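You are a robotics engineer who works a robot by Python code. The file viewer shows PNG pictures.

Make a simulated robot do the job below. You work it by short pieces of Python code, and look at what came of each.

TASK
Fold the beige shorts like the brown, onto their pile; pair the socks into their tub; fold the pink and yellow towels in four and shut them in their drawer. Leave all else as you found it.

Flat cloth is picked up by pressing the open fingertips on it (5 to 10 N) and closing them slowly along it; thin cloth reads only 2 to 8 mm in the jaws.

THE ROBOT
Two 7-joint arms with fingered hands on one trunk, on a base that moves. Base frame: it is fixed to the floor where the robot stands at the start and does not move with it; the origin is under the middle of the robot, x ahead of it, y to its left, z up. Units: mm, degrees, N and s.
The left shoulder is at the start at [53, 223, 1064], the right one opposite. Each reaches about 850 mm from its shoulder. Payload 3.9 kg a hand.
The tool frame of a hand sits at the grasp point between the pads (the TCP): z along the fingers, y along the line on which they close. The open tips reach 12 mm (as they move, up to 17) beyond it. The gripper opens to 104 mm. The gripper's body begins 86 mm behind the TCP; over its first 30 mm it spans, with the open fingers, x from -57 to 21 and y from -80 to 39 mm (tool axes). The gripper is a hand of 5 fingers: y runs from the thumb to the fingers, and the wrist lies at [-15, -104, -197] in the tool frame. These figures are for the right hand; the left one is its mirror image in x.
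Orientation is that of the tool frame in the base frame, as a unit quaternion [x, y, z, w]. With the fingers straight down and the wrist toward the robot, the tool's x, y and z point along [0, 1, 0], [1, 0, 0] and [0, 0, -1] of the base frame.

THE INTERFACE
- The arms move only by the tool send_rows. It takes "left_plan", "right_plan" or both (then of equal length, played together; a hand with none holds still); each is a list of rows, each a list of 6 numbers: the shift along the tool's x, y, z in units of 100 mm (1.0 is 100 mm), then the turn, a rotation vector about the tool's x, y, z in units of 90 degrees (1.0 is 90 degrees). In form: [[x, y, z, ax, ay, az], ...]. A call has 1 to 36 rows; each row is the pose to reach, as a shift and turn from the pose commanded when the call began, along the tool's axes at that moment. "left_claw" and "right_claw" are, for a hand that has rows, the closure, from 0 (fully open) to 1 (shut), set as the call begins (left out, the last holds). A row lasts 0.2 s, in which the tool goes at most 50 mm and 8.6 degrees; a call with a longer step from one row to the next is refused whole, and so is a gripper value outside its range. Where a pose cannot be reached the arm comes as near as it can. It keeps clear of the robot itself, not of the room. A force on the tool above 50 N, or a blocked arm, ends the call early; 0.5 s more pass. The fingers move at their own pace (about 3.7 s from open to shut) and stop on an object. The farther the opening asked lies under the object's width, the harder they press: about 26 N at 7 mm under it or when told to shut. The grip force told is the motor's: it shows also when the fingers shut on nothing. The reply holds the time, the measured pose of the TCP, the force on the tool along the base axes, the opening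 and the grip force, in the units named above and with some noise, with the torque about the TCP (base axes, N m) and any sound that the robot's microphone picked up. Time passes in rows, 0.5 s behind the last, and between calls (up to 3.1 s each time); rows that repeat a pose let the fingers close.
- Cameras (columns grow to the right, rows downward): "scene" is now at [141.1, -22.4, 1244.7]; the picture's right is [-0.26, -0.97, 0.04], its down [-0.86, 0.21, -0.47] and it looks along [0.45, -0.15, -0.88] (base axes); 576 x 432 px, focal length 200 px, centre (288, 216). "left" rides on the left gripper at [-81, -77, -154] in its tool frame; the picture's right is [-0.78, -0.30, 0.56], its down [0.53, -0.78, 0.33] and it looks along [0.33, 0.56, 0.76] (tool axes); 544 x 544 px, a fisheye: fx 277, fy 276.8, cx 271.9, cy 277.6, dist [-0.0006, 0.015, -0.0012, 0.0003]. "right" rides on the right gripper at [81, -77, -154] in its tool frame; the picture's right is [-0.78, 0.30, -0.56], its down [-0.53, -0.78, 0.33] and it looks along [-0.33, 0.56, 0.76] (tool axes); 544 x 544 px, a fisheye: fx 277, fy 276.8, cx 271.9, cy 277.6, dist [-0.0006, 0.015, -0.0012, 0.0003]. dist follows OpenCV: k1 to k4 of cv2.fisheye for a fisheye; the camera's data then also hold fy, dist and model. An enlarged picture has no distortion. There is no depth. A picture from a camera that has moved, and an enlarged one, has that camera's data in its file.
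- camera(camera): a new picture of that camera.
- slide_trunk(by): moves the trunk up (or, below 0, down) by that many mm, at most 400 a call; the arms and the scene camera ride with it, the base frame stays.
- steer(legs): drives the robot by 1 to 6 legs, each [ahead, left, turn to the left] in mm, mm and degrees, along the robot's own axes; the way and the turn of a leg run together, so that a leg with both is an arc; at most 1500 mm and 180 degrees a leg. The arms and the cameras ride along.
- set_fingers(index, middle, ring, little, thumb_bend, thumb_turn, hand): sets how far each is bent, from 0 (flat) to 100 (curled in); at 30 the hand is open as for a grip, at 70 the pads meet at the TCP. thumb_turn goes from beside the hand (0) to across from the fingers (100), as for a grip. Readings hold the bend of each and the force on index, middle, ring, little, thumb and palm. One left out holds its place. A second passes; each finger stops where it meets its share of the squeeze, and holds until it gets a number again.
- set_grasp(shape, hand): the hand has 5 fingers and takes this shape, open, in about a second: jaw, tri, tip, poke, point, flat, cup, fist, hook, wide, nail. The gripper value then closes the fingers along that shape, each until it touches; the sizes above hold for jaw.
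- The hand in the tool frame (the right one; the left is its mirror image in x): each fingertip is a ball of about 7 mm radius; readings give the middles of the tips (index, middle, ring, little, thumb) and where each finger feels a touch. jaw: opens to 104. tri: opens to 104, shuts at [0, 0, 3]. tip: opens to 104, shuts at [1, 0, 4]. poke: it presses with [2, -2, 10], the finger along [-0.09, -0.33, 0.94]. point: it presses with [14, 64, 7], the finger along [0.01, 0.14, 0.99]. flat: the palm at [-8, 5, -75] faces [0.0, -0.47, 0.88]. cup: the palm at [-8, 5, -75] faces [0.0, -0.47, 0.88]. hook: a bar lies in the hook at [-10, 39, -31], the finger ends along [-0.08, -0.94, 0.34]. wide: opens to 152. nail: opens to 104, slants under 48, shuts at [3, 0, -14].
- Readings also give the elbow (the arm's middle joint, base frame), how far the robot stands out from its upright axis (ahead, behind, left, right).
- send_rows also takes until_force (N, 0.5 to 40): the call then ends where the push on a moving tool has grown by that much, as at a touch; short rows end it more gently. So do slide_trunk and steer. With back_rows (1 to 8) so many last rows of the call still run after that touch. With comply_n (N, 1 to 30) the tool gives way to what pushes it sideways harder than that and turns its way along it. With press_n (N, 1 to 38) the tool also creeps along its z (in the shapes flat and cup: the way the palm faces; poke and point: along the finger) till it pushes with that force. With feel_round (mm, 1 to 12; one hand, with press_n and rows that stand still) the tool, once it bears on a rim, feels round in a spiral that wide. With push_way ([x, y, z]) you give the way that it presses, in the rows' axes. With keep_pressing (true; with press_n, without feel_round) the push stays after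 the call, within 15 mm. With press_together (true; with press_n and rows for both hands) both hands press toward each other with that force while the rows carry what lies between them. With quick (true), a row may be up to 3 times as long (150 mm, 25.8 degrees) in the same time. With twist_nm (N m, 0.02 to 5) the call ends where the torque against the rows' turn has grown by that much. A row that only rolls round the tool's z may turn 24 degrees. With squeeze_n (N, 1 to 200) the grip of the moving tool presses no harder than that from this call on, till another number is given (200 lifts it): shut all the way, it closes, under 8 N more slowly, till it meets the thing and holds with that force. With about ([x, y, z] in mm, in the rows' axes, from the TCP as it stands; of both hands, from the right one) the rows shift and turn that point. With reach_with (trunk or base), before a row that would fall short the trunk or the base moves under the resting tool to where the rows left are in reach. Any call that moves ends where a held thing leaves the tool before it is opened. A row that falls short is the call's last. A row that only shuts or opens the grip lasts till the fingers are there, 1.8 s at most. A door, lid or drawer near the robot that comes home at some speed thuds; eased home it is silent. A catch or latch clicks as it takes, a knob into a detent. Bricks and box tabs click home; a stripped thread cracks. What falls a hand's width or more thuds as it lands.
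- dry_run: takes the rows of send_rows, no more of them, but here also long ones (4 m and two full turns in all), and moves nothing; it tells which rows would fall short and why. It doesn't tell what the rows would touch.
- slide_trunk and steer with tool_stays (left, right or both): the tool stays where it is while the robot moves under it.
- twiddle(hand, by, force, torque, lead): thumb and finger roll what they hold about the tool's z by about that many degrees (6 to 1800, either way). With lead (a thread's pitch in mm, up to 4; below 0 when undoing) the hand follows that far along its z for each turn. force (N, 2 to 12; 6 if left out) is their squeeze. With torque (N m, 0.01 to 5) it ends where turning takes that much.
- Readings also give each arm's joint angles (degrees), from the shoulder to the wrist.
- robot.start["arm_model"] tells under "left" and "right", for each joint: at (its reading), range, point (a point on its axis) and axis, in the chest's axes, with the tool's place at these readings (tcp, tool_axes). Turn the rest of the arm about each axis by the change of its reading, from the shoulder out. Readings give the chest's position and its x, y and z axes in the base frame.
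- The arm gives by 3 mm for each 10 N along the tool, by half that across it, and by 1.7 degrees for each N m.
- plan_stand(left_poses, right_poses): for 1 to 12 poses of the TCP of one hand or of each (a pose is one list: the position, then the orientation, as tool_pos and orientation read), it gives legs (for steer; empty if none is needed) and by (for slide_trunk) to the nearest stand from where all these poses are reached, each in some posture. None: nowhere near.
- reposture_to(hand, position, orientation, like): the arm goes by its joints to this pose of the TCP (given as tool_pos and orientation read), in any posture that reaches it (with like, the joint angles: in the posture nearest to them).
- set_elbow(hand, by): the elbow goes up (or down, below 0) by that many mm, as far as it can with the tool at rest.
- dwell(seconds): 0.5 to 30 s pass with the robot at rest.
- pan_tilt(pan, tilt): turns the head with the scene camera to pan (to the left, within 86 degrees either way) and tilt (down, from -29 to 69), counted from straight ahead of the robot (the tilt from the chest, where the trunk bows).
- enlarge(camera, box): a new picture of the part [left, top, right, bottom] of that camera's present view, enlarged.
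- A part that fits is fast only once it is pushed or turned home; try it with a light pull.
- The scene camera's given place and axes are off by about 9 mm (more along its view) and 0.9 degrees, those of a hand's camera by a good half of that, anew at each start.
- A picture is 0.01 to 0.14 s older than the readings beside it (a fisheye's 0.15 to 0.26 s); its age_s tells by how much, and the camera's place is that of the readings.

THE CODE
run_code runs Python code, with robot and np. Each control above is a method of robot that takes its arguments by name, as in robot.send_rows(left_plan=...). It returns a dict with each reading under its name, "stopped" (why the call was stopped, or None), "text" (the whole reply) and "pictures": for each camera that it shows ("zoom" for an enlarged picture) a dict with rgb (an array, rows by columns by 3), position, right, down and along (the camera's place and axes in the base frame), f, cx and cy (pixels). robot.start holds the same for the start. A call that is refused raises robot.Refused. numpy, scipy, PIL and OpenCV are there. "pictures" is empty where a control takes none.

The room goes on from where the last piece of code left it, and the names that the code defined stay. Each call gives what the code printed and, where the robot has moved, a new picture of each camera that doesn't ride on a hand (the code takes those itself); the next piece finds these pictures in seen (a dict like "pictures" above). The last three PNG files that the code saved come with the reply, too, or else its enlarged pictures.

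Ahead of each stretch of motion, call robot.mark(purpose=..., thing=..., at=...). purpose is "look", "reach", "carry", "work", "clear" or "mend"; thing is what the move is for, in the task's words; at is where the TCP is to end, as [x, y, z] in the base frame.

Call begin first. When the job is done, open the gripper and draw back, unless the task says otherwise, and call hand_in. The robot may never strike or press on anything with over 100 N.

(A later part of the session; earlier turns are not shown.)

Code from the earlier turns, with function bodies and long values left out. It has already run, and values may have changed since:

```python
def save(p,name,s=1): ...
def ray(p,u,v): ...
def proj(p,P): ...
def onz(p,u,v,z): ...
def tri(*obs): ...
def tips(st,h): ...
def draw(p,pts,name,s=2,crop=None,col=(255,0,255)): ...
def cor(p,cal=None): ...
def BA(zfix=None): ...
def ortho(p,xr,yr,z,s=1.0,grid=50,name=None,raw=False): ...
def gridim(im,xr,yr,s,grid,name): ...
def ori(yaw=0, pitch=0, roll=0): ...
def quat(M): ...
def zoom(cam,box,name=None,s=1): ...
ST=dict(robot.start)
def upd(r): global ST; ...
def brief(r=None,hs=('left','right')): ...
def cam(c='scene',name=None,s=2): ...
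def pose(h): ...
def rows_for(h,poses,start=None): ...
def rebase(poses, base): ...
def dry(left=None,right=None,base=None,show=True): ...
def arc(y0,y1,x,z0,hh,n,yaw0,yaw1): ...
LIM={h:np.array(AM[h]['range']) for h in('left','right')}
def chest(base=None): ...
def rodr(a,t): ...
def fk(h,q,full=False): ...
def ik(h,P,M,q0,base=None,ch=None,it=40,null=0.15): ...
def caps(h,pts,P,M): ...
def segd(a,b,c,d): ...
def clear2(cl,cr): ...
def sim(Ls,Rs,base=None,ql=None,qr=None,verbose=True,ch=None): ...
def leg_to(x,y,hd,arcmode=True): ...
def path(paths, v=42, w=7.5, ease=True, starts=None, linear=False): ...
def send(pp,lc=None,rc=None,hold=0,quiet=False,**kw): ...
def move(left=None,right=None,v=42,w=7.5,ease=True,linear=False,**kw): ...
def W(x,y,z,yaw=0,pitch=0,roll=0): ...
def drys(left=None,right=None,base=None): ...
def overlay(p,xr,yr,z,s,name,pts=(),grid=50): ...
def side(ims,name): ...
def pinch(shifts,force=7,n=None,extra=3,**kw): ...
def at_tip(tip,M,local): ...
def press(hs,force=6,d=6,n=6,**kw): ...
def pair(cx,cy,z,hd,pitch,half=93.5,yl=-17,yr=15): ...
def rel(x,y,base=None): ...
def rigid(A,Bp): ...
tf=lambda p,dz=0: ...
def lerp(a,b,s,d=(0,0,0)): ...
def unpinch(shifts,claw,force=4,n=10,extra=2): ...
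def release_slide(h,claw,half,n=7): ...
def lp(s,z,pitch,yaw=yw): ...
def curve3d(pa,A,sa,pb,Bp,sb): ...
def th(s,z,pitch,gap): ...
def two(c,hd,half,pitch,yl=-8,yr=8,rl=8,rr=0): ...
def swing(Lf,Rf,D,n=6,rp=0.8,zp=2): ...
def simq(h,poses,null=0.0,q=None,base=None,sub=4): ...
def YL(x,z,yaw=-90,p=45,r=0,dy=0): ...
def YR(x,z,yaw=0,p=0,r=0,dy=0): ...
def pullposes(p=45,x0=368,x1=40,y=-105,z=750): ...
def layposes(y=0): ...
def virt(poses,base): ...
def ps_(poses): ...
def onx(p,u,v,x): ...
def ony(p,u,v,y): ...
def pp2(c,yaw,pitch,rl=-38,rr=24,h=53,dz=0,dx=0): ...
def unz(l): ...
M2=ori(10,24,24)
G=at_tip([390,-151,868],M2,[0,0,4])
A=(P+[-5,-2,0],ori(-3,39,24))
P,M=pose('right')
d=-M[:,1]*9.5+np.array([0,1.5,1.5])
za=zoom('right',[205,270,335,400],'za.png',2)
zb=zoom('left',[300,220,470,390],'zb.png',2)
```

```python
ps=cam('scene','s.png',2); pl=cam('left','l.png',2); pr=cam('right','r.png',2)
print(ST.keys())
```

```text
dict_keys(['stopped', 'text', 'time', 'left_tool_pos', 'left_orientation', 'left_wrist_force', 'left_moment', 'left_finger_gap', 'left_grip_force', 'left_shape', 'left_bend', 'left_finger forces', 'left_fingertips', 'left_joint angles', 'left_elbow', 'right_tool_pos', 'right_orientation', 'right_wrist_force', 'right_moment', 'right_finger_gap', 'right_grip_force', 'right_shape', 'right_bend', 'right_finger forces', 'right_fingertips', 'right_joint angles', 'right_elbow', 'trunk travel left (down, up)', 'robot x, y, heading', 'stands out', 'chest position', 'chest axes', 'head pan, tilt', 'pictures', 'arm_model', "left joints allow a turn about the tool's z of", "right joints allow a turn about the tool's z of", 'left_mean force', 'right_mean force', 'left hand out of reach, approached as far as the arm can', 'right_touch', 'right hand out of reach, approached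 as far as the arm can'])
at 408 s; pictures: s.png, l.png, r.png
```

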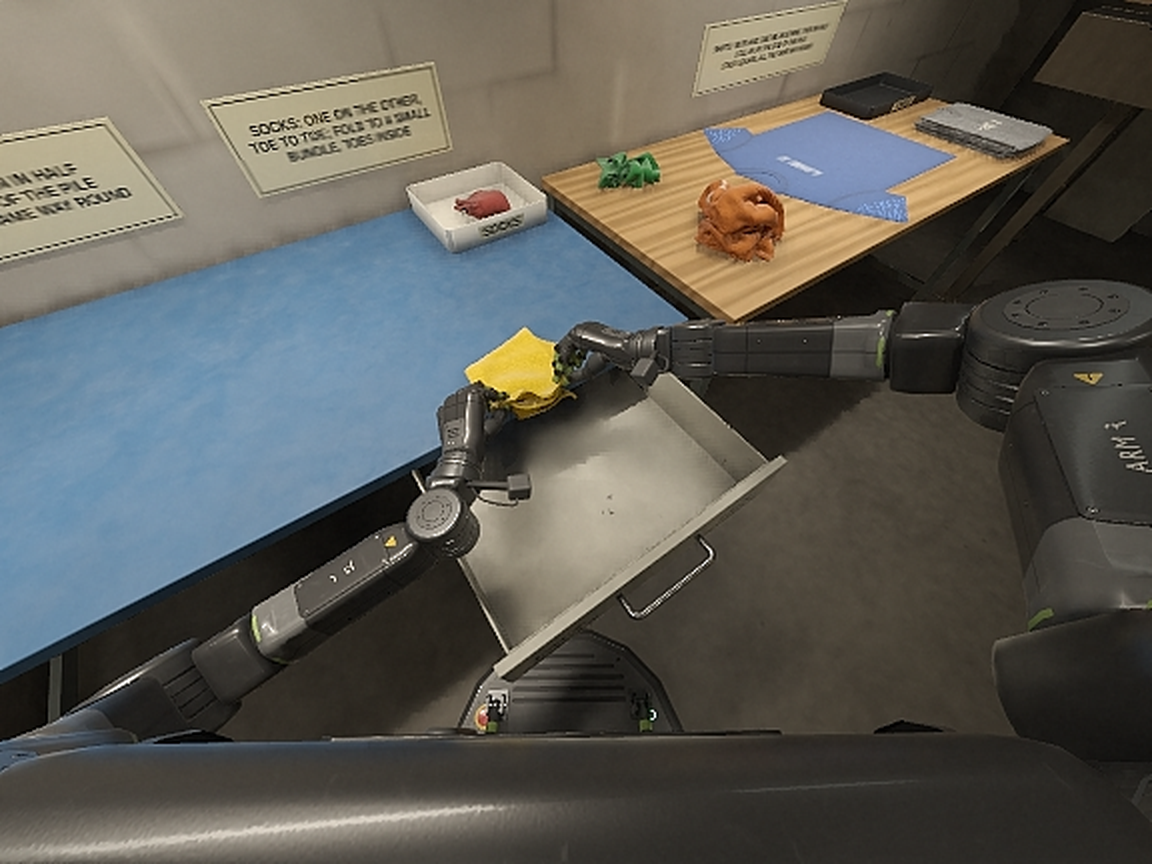

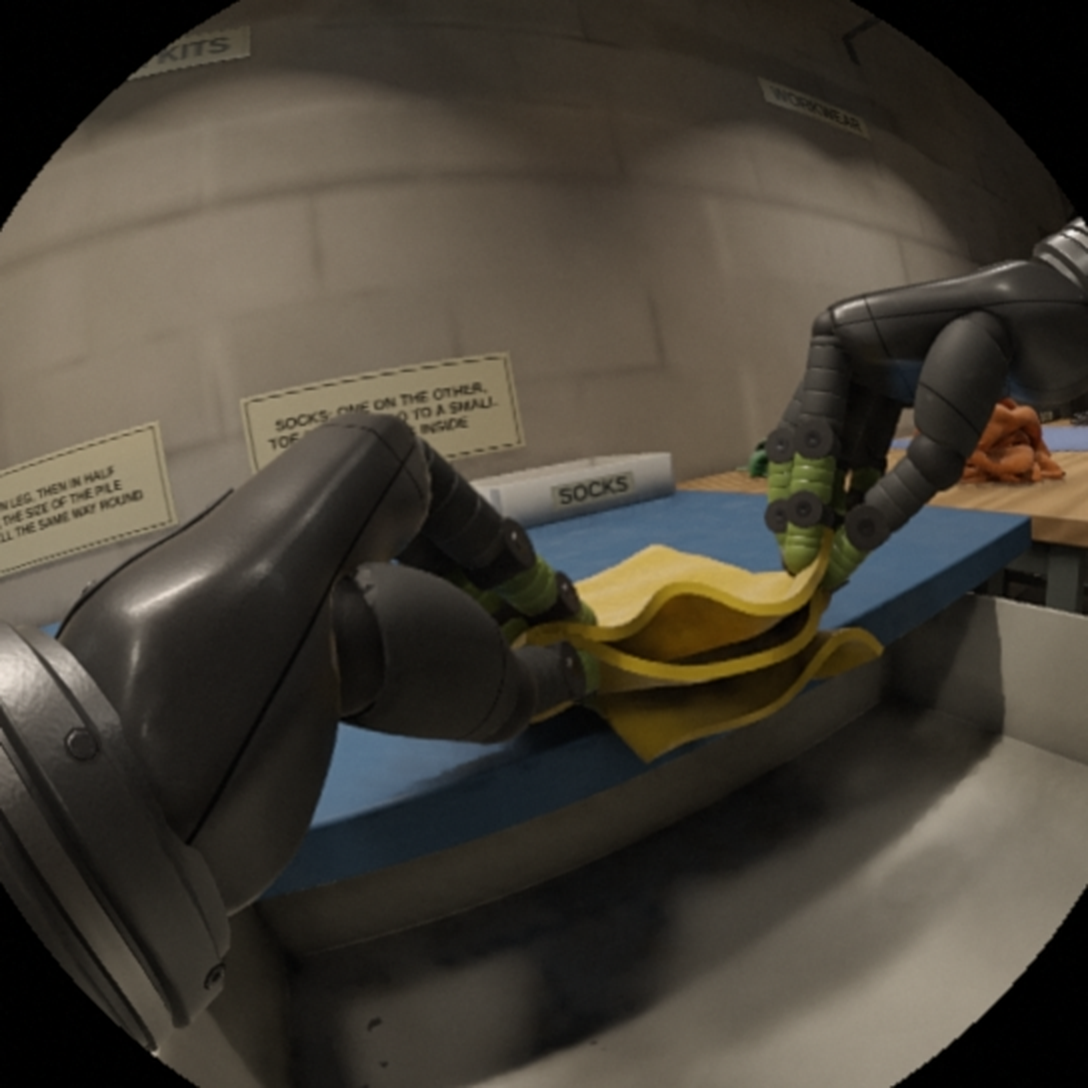

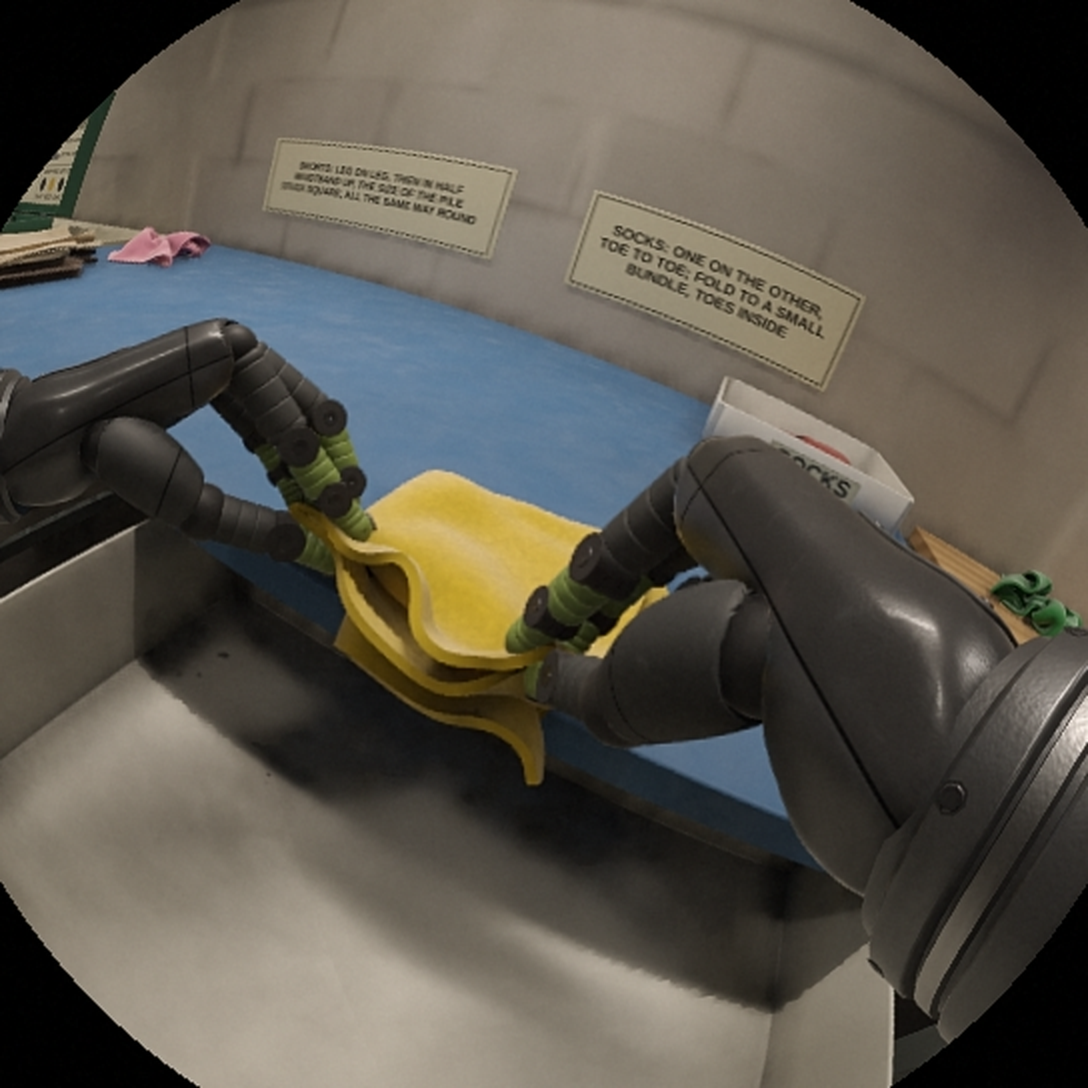

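```python
zl=zoom('left',(240,240,460,400),'zl.png',1); zr=zoom('right',(130,220,330,400),'zr.png',1)
brief()
for h in('left','right'): print(h,tips(ST,h).round())
L1,R1=pp2((400,-70,925),5,24,h=56); L2,R2=pp2((335,-150,1100),-25,16,h=57)
pp=path({'left':[L1,L2],'right':[R1,R2]})
print(len(pp['left']))
simq('left',pp['left']); simq('right',pp['right'])
```

```text
t 405.4 stopped None base [-71.5, 142.2, -33.9] chest [-82.7, 150.4, 1162.4]
  left [397.9, -48.0, 860.5] F [-0.2, 0.9, -0.1] gap 0.0 grip 26.3 ff [0.0, 0.1, 0.0, 0.0, 0.0, 0.0] q [15, 33, -50, 114, -54, -51, 108]
  right [380.7, -152.8, 869.3] F [0.6, -0.3, 0.5] gap 0.0 grip 26.0 ff [0.0, 0.0, 0.0, 0.0, 0.0, 0.0] q [90, 32, -118, 85, 25, 11, 84]
   ['left_mean force: [-0.04, 0.82, -0.24]', 'right_mean force: [0.22, -0.04, 0.8]', "right joints allow a turn about the tool's z of: [200.0, -90.0]"]
left [[401. -56. 865.]
 [411. -42. 856.]
 [413. -28. 848.]
 [417.  -9. 850.]
 [394. -50. 851.]]
right [[ 383. -145.  870.]
 [ 390. -159.  865.]
 [ 389. -177.  860.]
 [ 393. -195.  864.]
 [ 373. -153.  862.]]
10
l 0 [15, 33, -50, 117, -48, -55, 105] [225, 415, 887]
l 0 [15, 33, -47, 124, -39, -63, 100] [228, 413, 888]
l 0 [17, 31, -45, 128, -30, -73, 95] [233, 398, 886]
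l 0 [21, 29, -42, 132, -21, -81, 90] [245, 380, 888]
l 0 [27, 32, -39, 135, -7, -82, 85] [271, 377, 906]
l 0 [34, 31, -36, 136, 5, -84, 81] [296, 359, 923]
l 0 [40, 29, -34, 134, 15, -86, 77] [316, 334, 940]
l 0 [47, 26, -33, 131, 22, -88, 75] [332, 306, 958]
l 0 [52, 23, -33, 128, 28, -90, 73] [342, 281, 975]
l 0 [54, 22, -33, 126, 29, -90, 72] [345, 271, 982]
r 0 [90, 30, -117, 85, 26, 9, 84] [-15, -342, 1137]
r 0 [91, 29, -116, 86, 27, 5, 85] [-8, -339, 1144]
r 0 [93, 29, -116, 88, 28, 2, 87] [-6, -338, 1156]
r 0 [96, 30, -115, 92, 30, -4, 88] [-10, -340, 1171]
r 0 [101, 32, -114, 99, 33, -14, 92] [-25, -346, 1194]
r 0 [107, 35, -115, 106, 38, -22, 94] [-45, -351, 1222]
r 0 [114, 39, -116, 111, 44, -27, 95] [-69, -354, 1250]
r 0 [121, 42, -118, 115, 51, -31, 94] [-97, -354, 1275]
r 0 [127, 45, -120, 117, 58, -34, 92] [-121, -352, 1292]
r 0 [130, 46, -120, 118, 61, -35, 90] [-132, -351, 1298]
at 408 s; pictures: zl.png, zr.png
```

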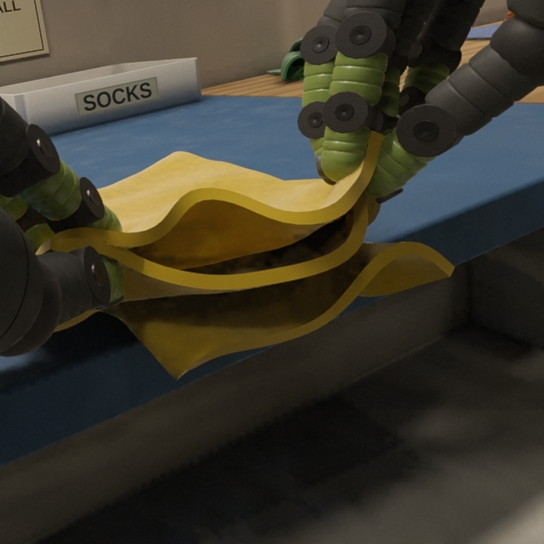

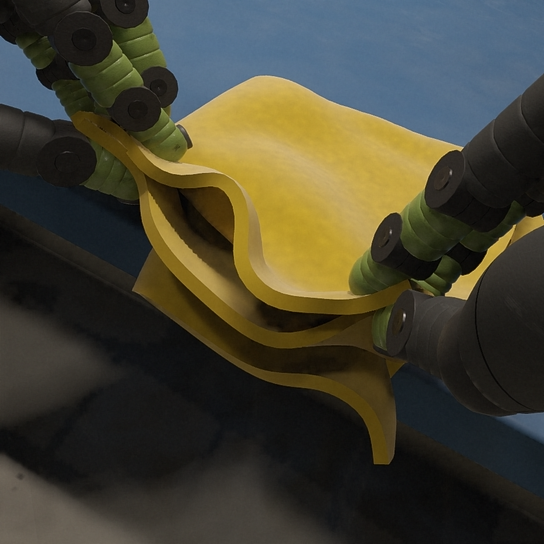

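```python
robot.mark(purpose='carry',thing='yellow towel',at=[300,-200,1100])
r=upd(robot.set_elbow(hand='right',by=-230)); brief(r); print(r['right_elbow'])
L1,R1=pp2((400,-70,925),5,24,h=56); L2,R2=pp2((335,-150,1100),-25,16,h=57)
pp=path({'left':[L1,L2],'right':[R1,R2]})
simq('right',pp['right'])
drys(pp['left'],pp['right'])
```

```text
t 410.6 stopped None base [-71.5, 142.2, -33.9] chest [-82.8, 150.7, 1162.2]
  left [397.8, -47.8, 860.5] F [-0.2, 0.8, -0.2] gap 0.0 grip 25.8 ff [0.0, 0.0, 0.0, 0.0, 0.0, 0.1] q [15, 33, -50, 114, -54, -51, 108]
  right [380.7, -152.3, 868.7] F [0.2, 0.2, 0.5] gap 0.0 grip 26.2 ff [0.0, 0.1, 0.1, 0.0, 0.0, 0.0] q [50, 29, -55, 84, -92, 37, 164]
   ['right hand out of reach, approached as far as the arm can: row 1']
[-69.0, -301.0, 969.0]
r 0 [51, 28, -56, 84, -94, 37, 168] [-61, -298, 971]
r 10 [48, 23, -48, 86, -105, 42, 171] [-50, -278, 954]
r 2 [39, 11, -28, 88, -120, 58, 171] [-31, -213, 911]
r 1 [36, 0, -16, 92, -132, 69, 171] [-9, -162, 898]
r 0 [35, -13, -4, 99, -149, 82, 171] [23, -96, 901]
r 0 [37, -22, 3, 106, -161, 92, 171] [48, -59, 919]
r 21 [40, -22, 5, 111, -163, 98, 171] [60, -66, 931]
r 50 [44, -22, 7, 115, -163, 105, 171] [73, -75, 945]
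r 75 [48, -22, 8, 118, -163, 111, 171] [85, -84, 961]
r 82 [50, -21, 9, 118, -163, 113, 171] [89, -90, 968]
every row is in reach
at 411 s; pictures: scene
```

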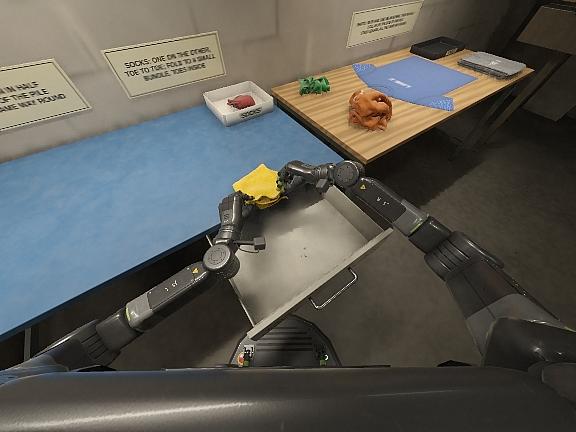

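```python
robot.mark(purpose='mend',thing='yellow towel',at=[381,-153,869])
r=upd(robot.set_elbow(hand='right',by=170)); brief(r); print(r['right_elbow'])
L1,R1=pp2((400,-75,925),5,20,h=56); L2,R2=pp2((345,-130,1090),-20,16,h=57)
pp=path({'left':[L1,L2],'right':[R1,R2]})
simq('right',pp['right'])
drys(pp['left'],pp['right'])
```

```text
t 413.4 stopped None base [-71.5, 142.2, -33.9] chest [-82.7, 150.5, 1163.0]
  left [398.0, -48.0, 860.4] F [-0.1, 0.5, 0.1] gap 0.0 grip 25.5 ff [0.1, 0.0, 0.0, 0.1, 0.0, 0.0] q [15, 33, -50, 114, -54, -51, 109]
  right [380.4, -152.6, 868.5] F [0.0, 0.2, 0.8] gap 0.0 grip 26.1 ff [0.0, 0.1, 0.1, 0.0, 0.1, 0.1] q [89, 32, -118, 85, 25, 11, 84]
[-22.0, -346.0, 1135.0]
r 0 [90, 30, -118, 84, 26, 10, 85] [-13, -341, 1139]
r 0 [93, 28, -119, 85, 28, 7, 87] [-3, -335, 1152]
r 0 [96, 27, -121, 86, 29, 5, 90] [3, -332, 1170]
r 0 [101, 26, -123, 88, 31, 3, 92] [6, -329, 1192]
r 0 [105, 27, -123, 94, 34, -5, 95] [-5, -332, 1214]
r 0 [111, 31, -123, 101, 37, -13, 98] [-26, -337, 1243]
r 0 [118, 33, -125, 107, 42, -18, 100] [-49, -338, 1273]
r 0 [126, 36, -128, 111, 48, -20, 100] [-75, -335, 1304]
r 0 [134, 37, -131, 114, 54, -22, 99] [-99, -328, 1329]
r 0 [137, 38, -133, 115, 57, -22, 98] [-109, -324, 1339]
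every row is in reach
at 413 s; pictures: scene
```

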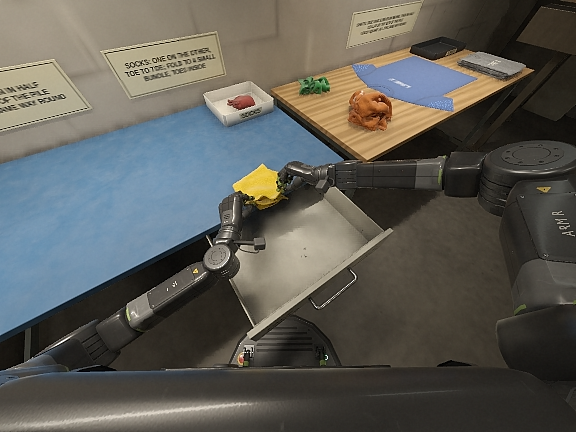

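```python
L1,R1=pp2((398,-90,915),-2,32,h=55); L2,R2=pp2((375,-105,1000),-14,30,h=56)
pp=path({'left':[L1,L2],'right':[R1,R2]},v=36,w=6)
simq('left',pp['left']);simq('right',pp['right'])
print(); simq('right',pp['right'],null=0.3)
print(LIM)
```

```text
l 0 [15, 33, -50, 116, -49, -54, 106] [227, 412, 887]
l 0 [17, 33, -49, 121, -40, -60, 100] [234, 408, 890]
l 0 [19, 32, -47, 125, -32, -67, 95] [242, 396, 892]
l 0 [23, 34, -45, 129, -22, -68, 91] [262, 397, 905]
l 0 [28, 36, -44, 132, -13, -69, 87] [280, 394, 919]
l 0 [32, 36, -43, 133, -7, -70, 85] [295, 387, 929]
l 0 [33, 36, -43, 133, -4, -70, 84] [300, 384, 934]
r 0 [87, 32, -114, 86, 26, 7, 82] [-26, -346, 1125]
r 0 [81, 35, -104, 90, 24, -1, 78] [-41, -350, 1102]
r 0 [75, 37, -93, 95, 21, -9, 77] [-57, -350, 1077]
r 0 [74, 38, -89, 101, 20, -19, 79] [-66, -354, 1077]
r 0 [76, 41, -87, 107, 21, -27, 81] [-76, -361, 1089]
r 0 [79, 43, -86, 112, 23, -32, 82] [-86, -366, 1101]
r 0 [80, 44, -86, 114, 24, -34, 83] [-90, -368, 1107]

r 0 [87, 33, -113, 86, 22, 7, 85] [-27, -347, 1123]
r 0 [81, 35, -103, 90, 35, -1, 67] [-41, -350, 1101]
r 0 [65, 36, -79, 95, 48, -14, 41] [-68, -340, 1036]
r 0 [51, 33, -58, 101, 44, -31, 35] [-81, -314, 982]
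r 0 [48, 32, -50, 107, 39, -41, 40] [-85, -307, 970]
r 0 [49, 33, -48, 112, 36, -46, 45] [-89, -312, 975]
r 0 [50, 34, -48, 114, 35, -48, 47] [-91, -317, 981]
{'left': array([[ -66.,  170.],
       [ -23.,  147.],
       [-147.,  147.],
       [   2.,  144.],
       [-164.,  164.],
       [-115.,  115.],
       [-172.,  172.]]), 'right': array([[ -66.,  170.],
       [ -23.,  147.],
       [-147.,  147.],
       [   2.,  144.],
       [-164.,  164.],
       [-115.,  115.],
       [-172.,  172.]])}
at 413 s; pictures: none, as the robot has not moved
```

```python
robot.mark(purpose='carry',thing='yellow towel',at=[375,-105,1000])
r=send(pp); print(r['right_elbow'])
pl=cam('left','l.png',2); pr=cam('right','r.png',2)
```

```text
t 415.7 stopped None base [-71.5, 142.2, -33.9] chest [-82.7, 150.3, 1162.3]
  left [387.7, -50.6, 1000.0] F [-0.3, -0.7, -0.3] gap 0.0 grip 26.4 ff [0.1, 0.0, 0.0, 0.0, 0.0, 0.0] q [33, 36, -43, 134, -4, -71, 84]
  right [361.5, -159.2, 1000.2] F [0.5, 1.4, 0.4] gap 0.0 grip 26.1 ff [0.1, 0.0, 0.1, 0.0, 0.0, 0.0] q [80, 44, -86, 114, 25, -35, 82]
   ["left joints allow a turn about the tool's z of: [340.0, -60.0]", "right joints allow a turn about the tool's z of: [130.0, -330.0]"]
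[-90.0, -369.0, 1106.0]
at 416 s; pictures: scene, l.png, r.png
```

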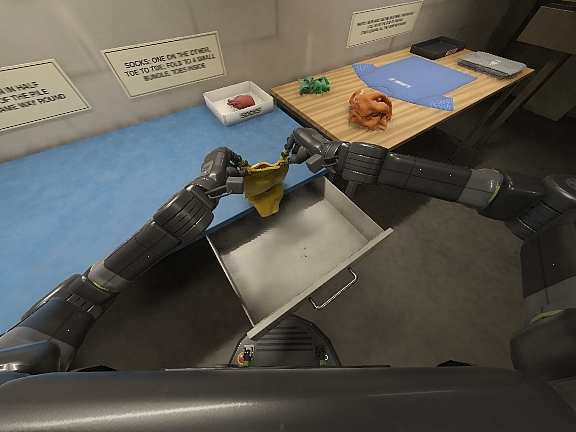

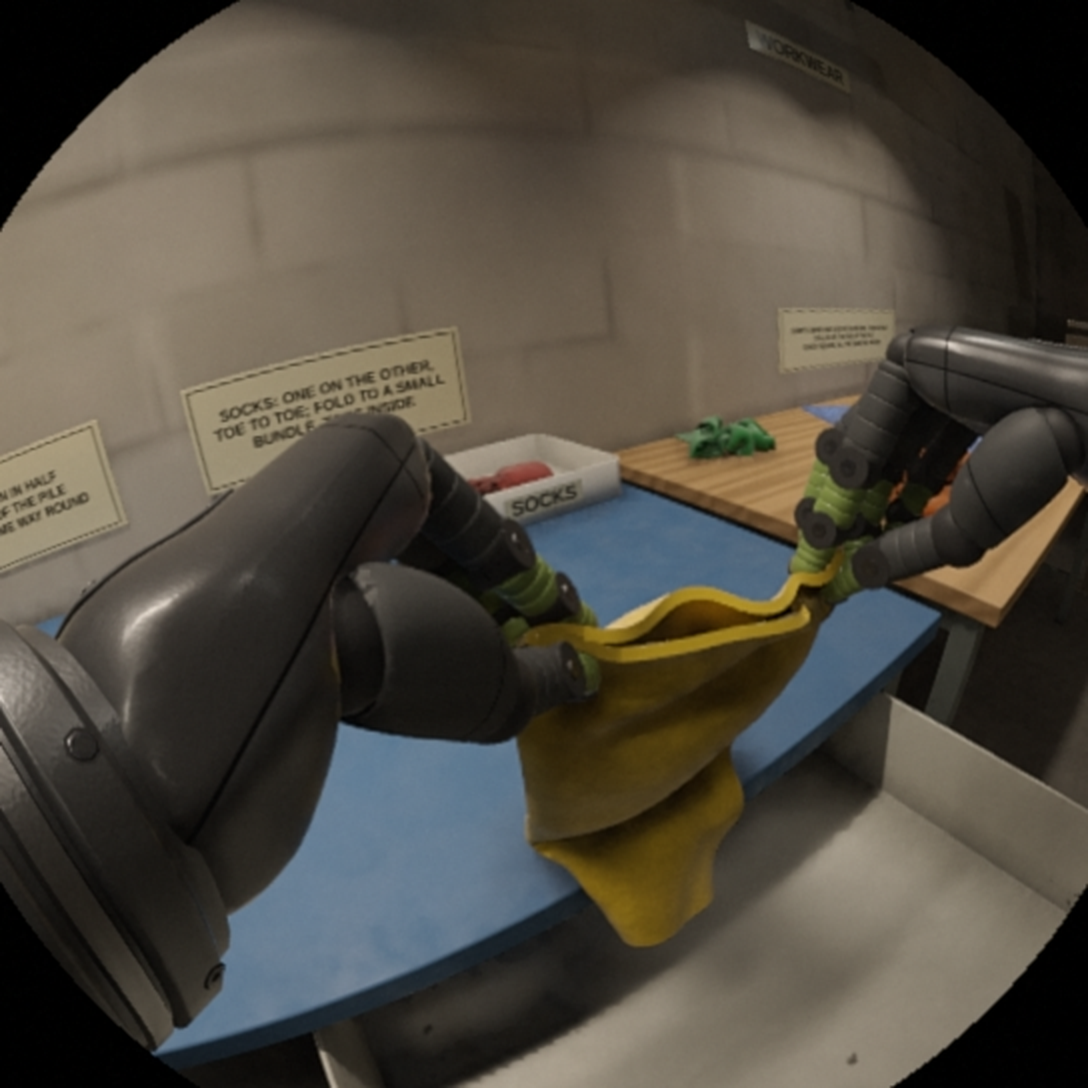

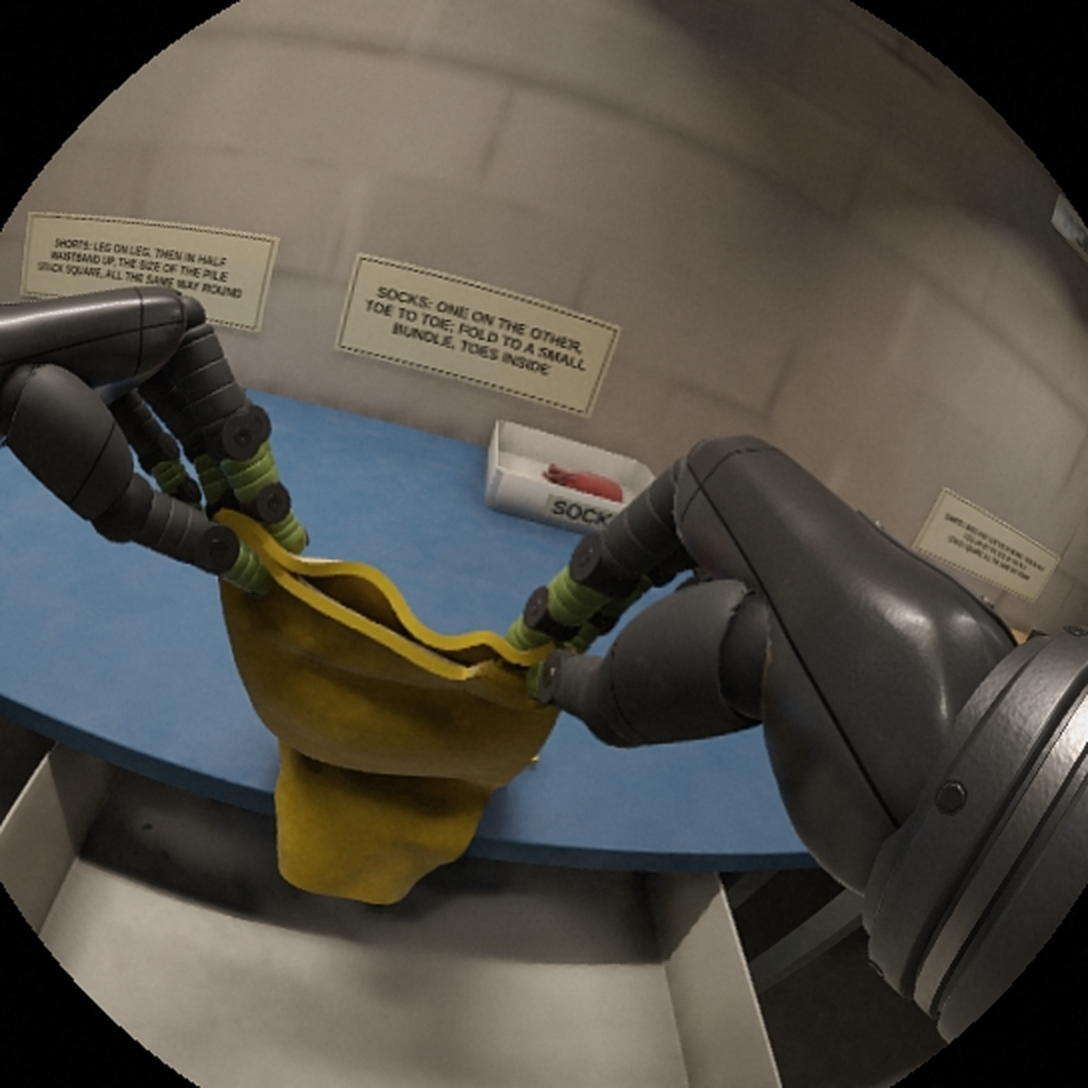

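```python
robot.mark(purpose='carry',thing='yellow towel',at=[330,-150,1120])
r=upd(robot.set_elbow(hand='right',by=-190)); brief(r); print(r['right_elbow'])
L2,R2=pp2((325,-155,1120),-34,18,h=57)
pp=path({'left':[L2],'right':[R2]},v=36,w=6)
simq('left',pp['left']);simq('right',pp['right'])
drys(pp['left'],pp['right'])
```

```text
t 418.2 stopped None base [-71.5, 142.2, -33.9] chest [-82.7, 150.7, 1162.1]
  left [387.5, -49.8, 1000.4] F [-0.7, -1.7, -0.7] gap 0.0 grip 25.7 ff [0.0, 0.0, 0.0, 0.0, 0.0, 0.0] q [33, 36, -42, 134, -4, -71, 84]
  right [361.5, -158.7, 1000.4] F [0.4, 2.4, 0.6] gap 0.0 grip 26.5 ff [0.1, 0.0, 0.0, 0.1, 0.0, 0.0] q [38, 20, -29, 114, 36, -60, 28]
[-72.0, -248.0, 915.0]
l 0 [36, 36, -42, 134, 1, -72, 82] [310, 375, 940]
l 0 [43, 35, -41, 133, 12, -74, 79] [328, 358, 958]
l 0 [49, 34, -39, 131, 22, -76, 76] [344, 340, 976]
l 0 [54, 32, -38, 128, 32, -78, 74] [358, 321, 996]
l 0 [59, 30, -37, 124, 39, -79, 71] [366, 304, 1012]
l 0 [61, 29, -37, 122, 42, -79, 70] [369, 297, 1019]
r 0 [39, 20, -28, 116, 35, -64, 31] [-68, -250, 919]
r 0 [42, 20, -26, 119, 33, -73, 37] [-57, -258, 930]
r 0 [46, 20, -25, 122, 32, -82, 42] [-44, -266, 945]
r 0 [50, 20, -24, 123, 33, -91, 47] [-29, -275, 965]
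r 0 [55, 19, -23, 124, 33, -98, 50] [-16, -283, 984]
r 0 [57, 19, -22, 124, 34, -101, 51] [-11, -285, 992]
every row is in reach
at 418 s; pictures: scene
```

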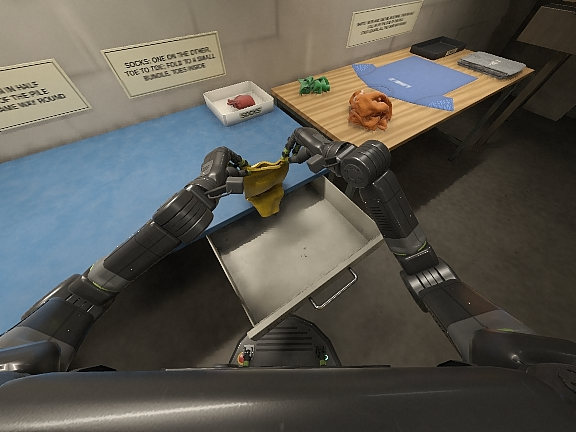

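```python
L2,R2=pp2((325,-155,1120),-34,22,h=55)
r=move(left=[L2],right=[R2],v=36,w=6)
pl=cam('left','l.png',2); pr=cam('right','r.png',2); ps=cam('scene'); z=zoom('scene',(200,110,380,245),'z.png',2)
```

```text
t 419.7 stopped None base [-71.5, 142.2, -33.9] chest [-82.4, 150.2, 1162.6]
  left [356.0, -109.0, 1120.4] F [-0.9, -0.3, -0.5] gap 0.0 grip 25.8 ff [0.1, 0.0, 0.0, 0.0, 0.0, 0.0] q [60, 30, -38, 125, 38, -76, 70]
  right [293.6, -200.3, 1120.2] F [0.6, 1.1, 0.5] gap 0.0 grip 26.2 ff [0.0, 0.0, 0.1, 0.1, 0.0, 0.0] q [55, 19, -23, 127, 30, -99, 50]
   ["left joints allow a turn about the tool's z of: [230.0, -100.0]", "right joints allow a turn about the tool's z of: [100.0, -230.0]"]
at 421 s; pictures: scene, l.png, r.png, z.png
```

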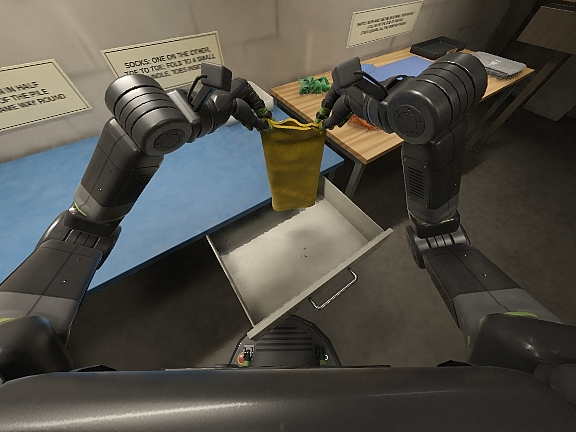

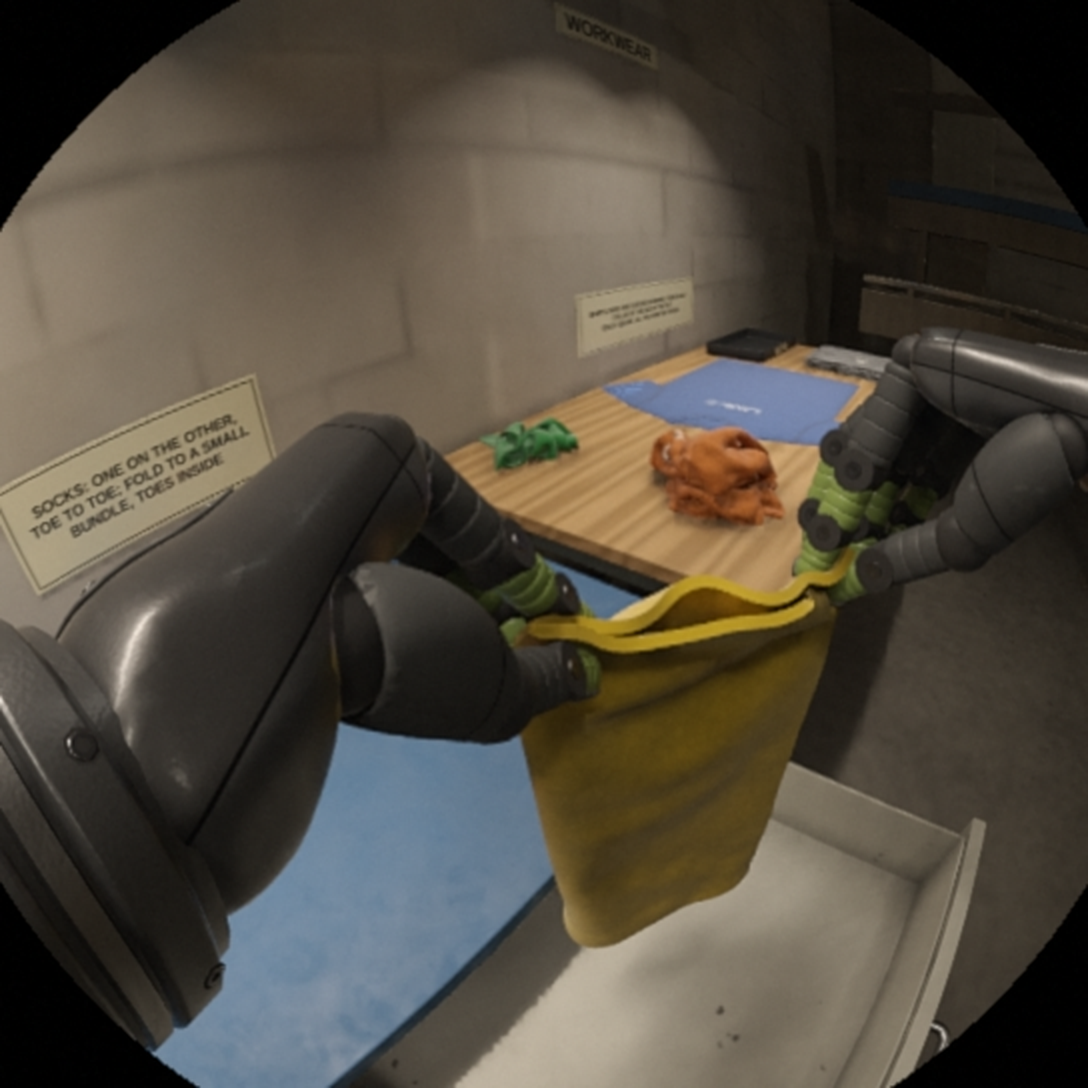

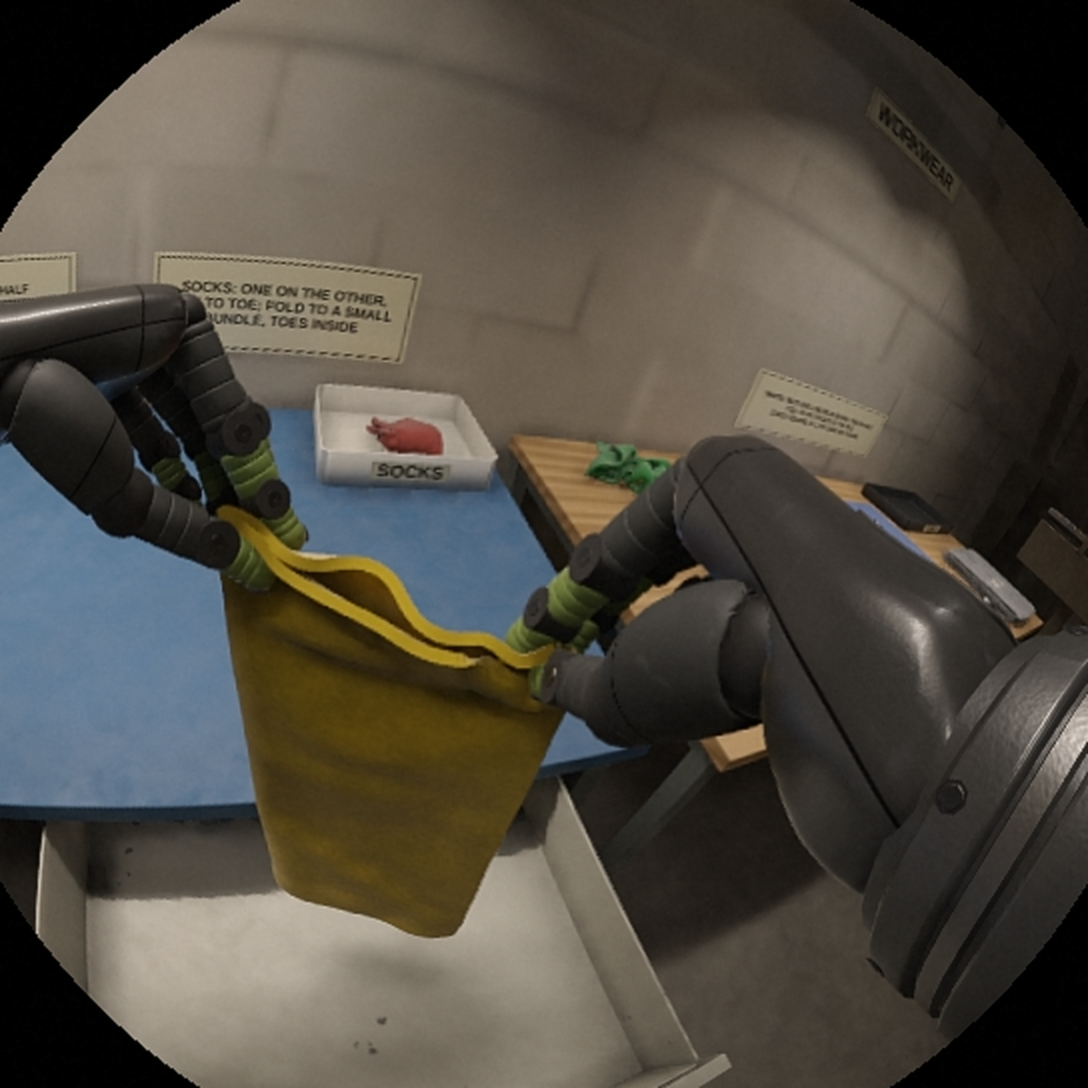

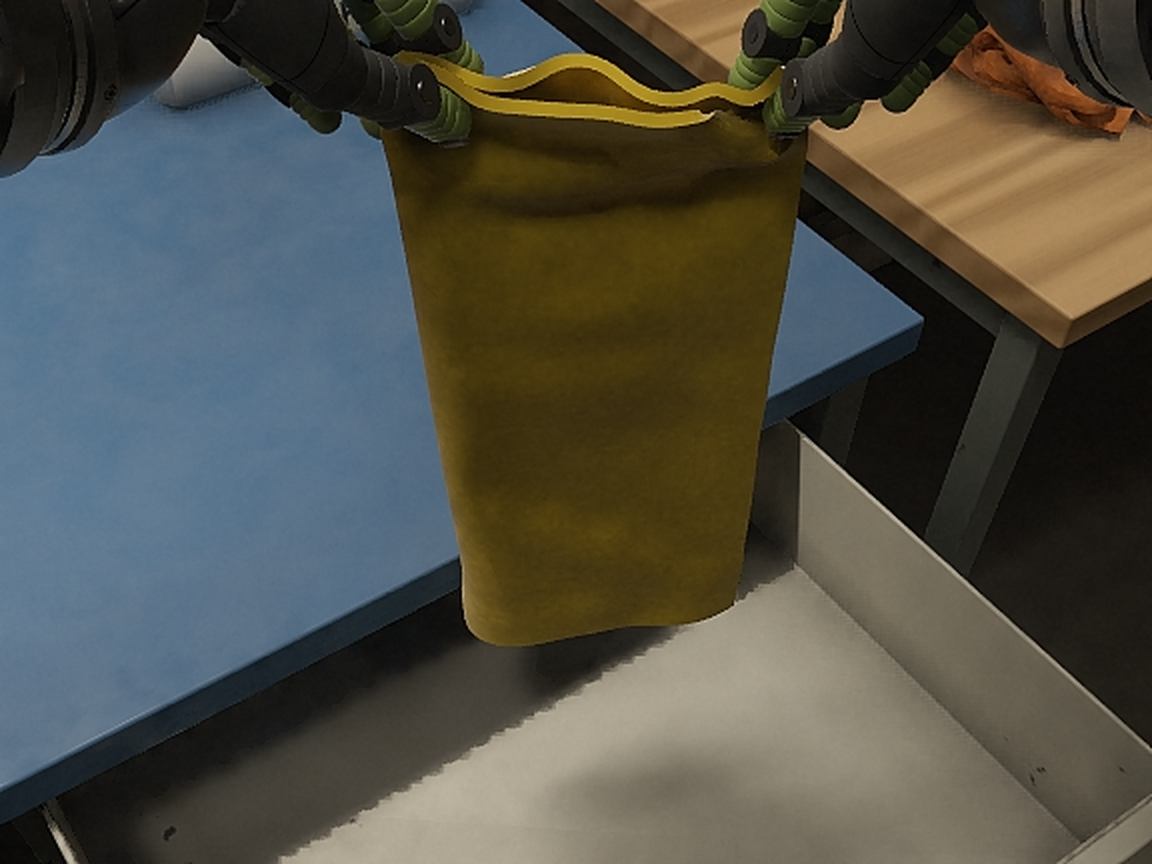

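```python
zl=zoom('left',(260,370,410,500),'zl.png',1.5); zr=zoom('right',(120,380,260,500),'zr.png',1.5)
print(tri((cor(z),470/2,630/2),(cor(pl),572/2,935/2),(cor(pr),280/2,888/2)))
print(tri((cor(z),736/2,603/2),(cor(pl),748/2,872/2),(cor(pr),458/2,932/2)))
```

```text
(array([341.5, -97.4, 842.9]), [2.4, 17.5, 19.3])
(array([ 273.4, -209.1,  855.2]), [2.5, 6.1, 8.2])
at 421 s; pictures: zl.png, zr.png
```

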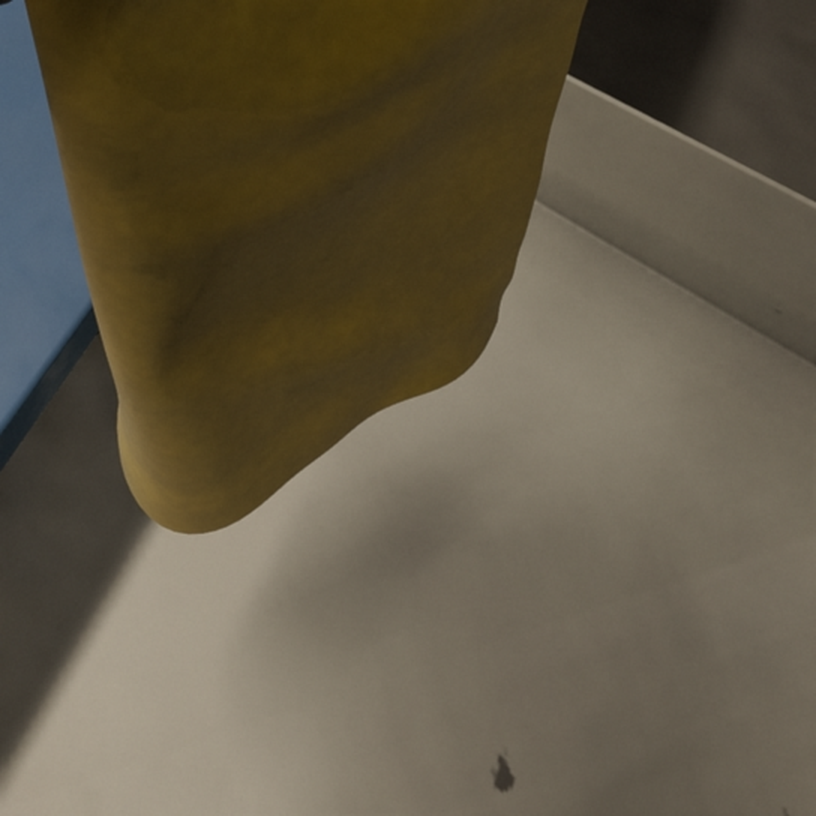

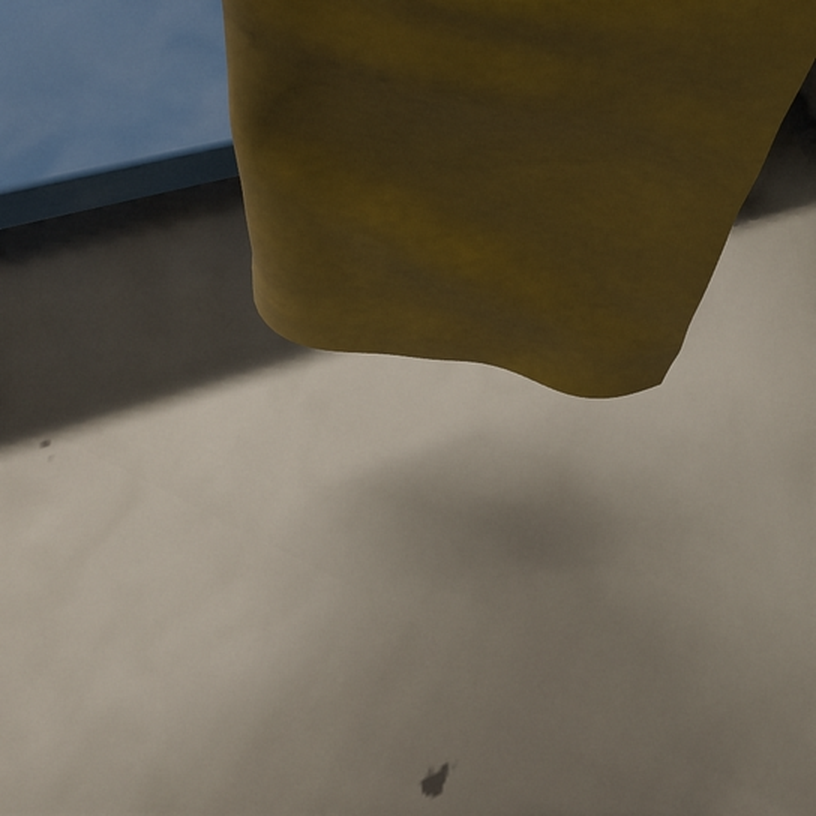

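```python
B=(-180,-190,0); cy=-205
wp=[pp2((315,-213,1120),0,22,h=55),pp2((362,cy,1010),0,20,h=55),pp2((368,cy,945),0,20,h=55),pp2((260,cy,890),0,18,h=55),pp2((190,cy,830),0,10,h=55),pp2((260,cy,785),0,0,h=55),pp2((325,cy,712),0,-10,h=55)]
Ls,Rs=unz(wp)
print(sim(Ls,Rs,B))
def handpts(h,P,M):
    s=1 if h=='right' else -1
    pts=[]
    for x in(-57,21):
        for y in(-80,39):
            for z in(-86,-116): pts.append((s*x,y,z))
    pts+= [(s*-50,45,-45),(s*20,45,-45),(s*-50,15,-5),(s*81,-77,-154),(s*-55,-104,-197),(s*-58,-68,-129)]
    return P+np.array(pts)@M.T
for h,ps in(('left',Ls),('right',Rs)):
    print(h); print(handpts(h,*ps[-1]).round())
```

```text
0 l e0 q[66, 36, -46, 125, 40, -70, 77] el[93, 218, 1049] r e0 q[70, 39, -46, 126, 42, -83, 72] el[94, -607, 1074]  clr 74
1 l e0 q[51, 35, -47, 114, 32, -55, 69] el[59, 213, 989] r e0 q[58, 38, -52, 117, 30, -68, 69] el[74, -601, 1021]  clr 74
2 l e0 q[42, 33, -45, 110, 27, -48, 64] el[32, 200, 949] r e0 q[48, 36, -50, 114, 22, -61, 66] el[48, -591, 976]  clr 74
3 l e0 q[20, 35, -40, 126, 14, -51, 67] el[-60, 211, 901] r e0 q[27, 38, -46, 131, 9, -66, 69] el[-34, -603, 924]  clr 74
4 l e0 q[6, 35, -40, 130, 10, -50, 68] el[-123, 213, 887] r e0 q[12, 38, -44, 134, 5, -66, 68] el[-96, -602, 901]  clr 74
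5 l e0 q[20, 32, -43, 111, 27, -50, 63] el[-56, 197, 894] r e0 q[25, 34, -46, 115, 22, -63, 63] el[-36, -584, 909]  clr 74
6 l e0 q[32, 25, -49, 83, 45, -44, 52] el[5, 162, 904] r e0 q[36, 27, -51, 87, 37, -56, 54] el[19, -546, 917]  clr 74
(np.float64(0.0), np.float64(9.6), np.float64(74.0))
left
[[ 252.  -52.  758.]
 [ 256.  -34.  781.]
 [ 369.  -52.  737.]
 [ 373.  -34.  761.]
 [ 260. -114.  805.]
 [ 264.  -95.  829.]
 [ 377. -114.  785.]
 [ 382.  -95.  808.]
 [ 370.  -83.  709.]
 [ 378. -138.  751.]
 [ 335. -108.  683.]
 [ 279. -119.  894.]
 [ 244.   15.  850.]
 [ 269.  -25.  789.]]
right
[[ 256. -347.  780.]
 [ 261. -359.  807.]
 [ 373. -347.  760.]
 [ 378. -359.  787.]
 [ 261. -276.  812.]
 [ 266. -288.  839.]
 [ 379. -276.  791.]
 [ 383. -288.  818.]
 [ 373. -324.  725.]
 [ 378. -260.  753.]
 [ 337. -308.  694.]
 [ 279. -249.  896.]
 [ 250. -390.  885.]
 [ 274. -365.  817.]]
at 421 s; pictures: none, as the robot has not moved
```

```python
robot.mark(purpose='carry',thing='yellow towel',at=[315,-213,1120])
r=upd(robot.steer(legs=[leg_to(-180,-185,0)])); brief(r)
ps=cam('scene','s.png',2)
for h in('left','right'):
    P,M=pose(h); print(h,P.round(),np.round(M,2).tolist())
```

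```text
t 424.2 stopped None base [-182.7, -183.0, -0.8] chest [-194.1, -185.2, 1162.6]
  left [314.6, -161.9, 1120.3] F [-0.8, -0.7, -0.2] gap 0.0 grip 25.9 ff [0.0, 0.0, 0.0, 0.0, 0.0, 0.0] q [59, 30, -38, 125, 38, -76, 70]
  right [312.9, -272.4, 1119.9] F [0.0, 0.9, 0.4] gap 0.0 grip 26.4 ff [0.0, 0.1, 0.0, 0.0, 0.1, 0.0] q [55, 19, -23, 127, 30, -99, 50]
left [ 315. -162. 1120.] [[0.24, 0.93, 0.28], [0.78, -0.02, -0.62], [-0.57, 0.37, -0.73]]
right [ 313. -272. 1120.] [[-0.14, 0.93, 0.35], [0.92, -0.01, 0.4], [0.37, 0.38, -0.85]]
at 424 s; pictures: scene, s.png
```

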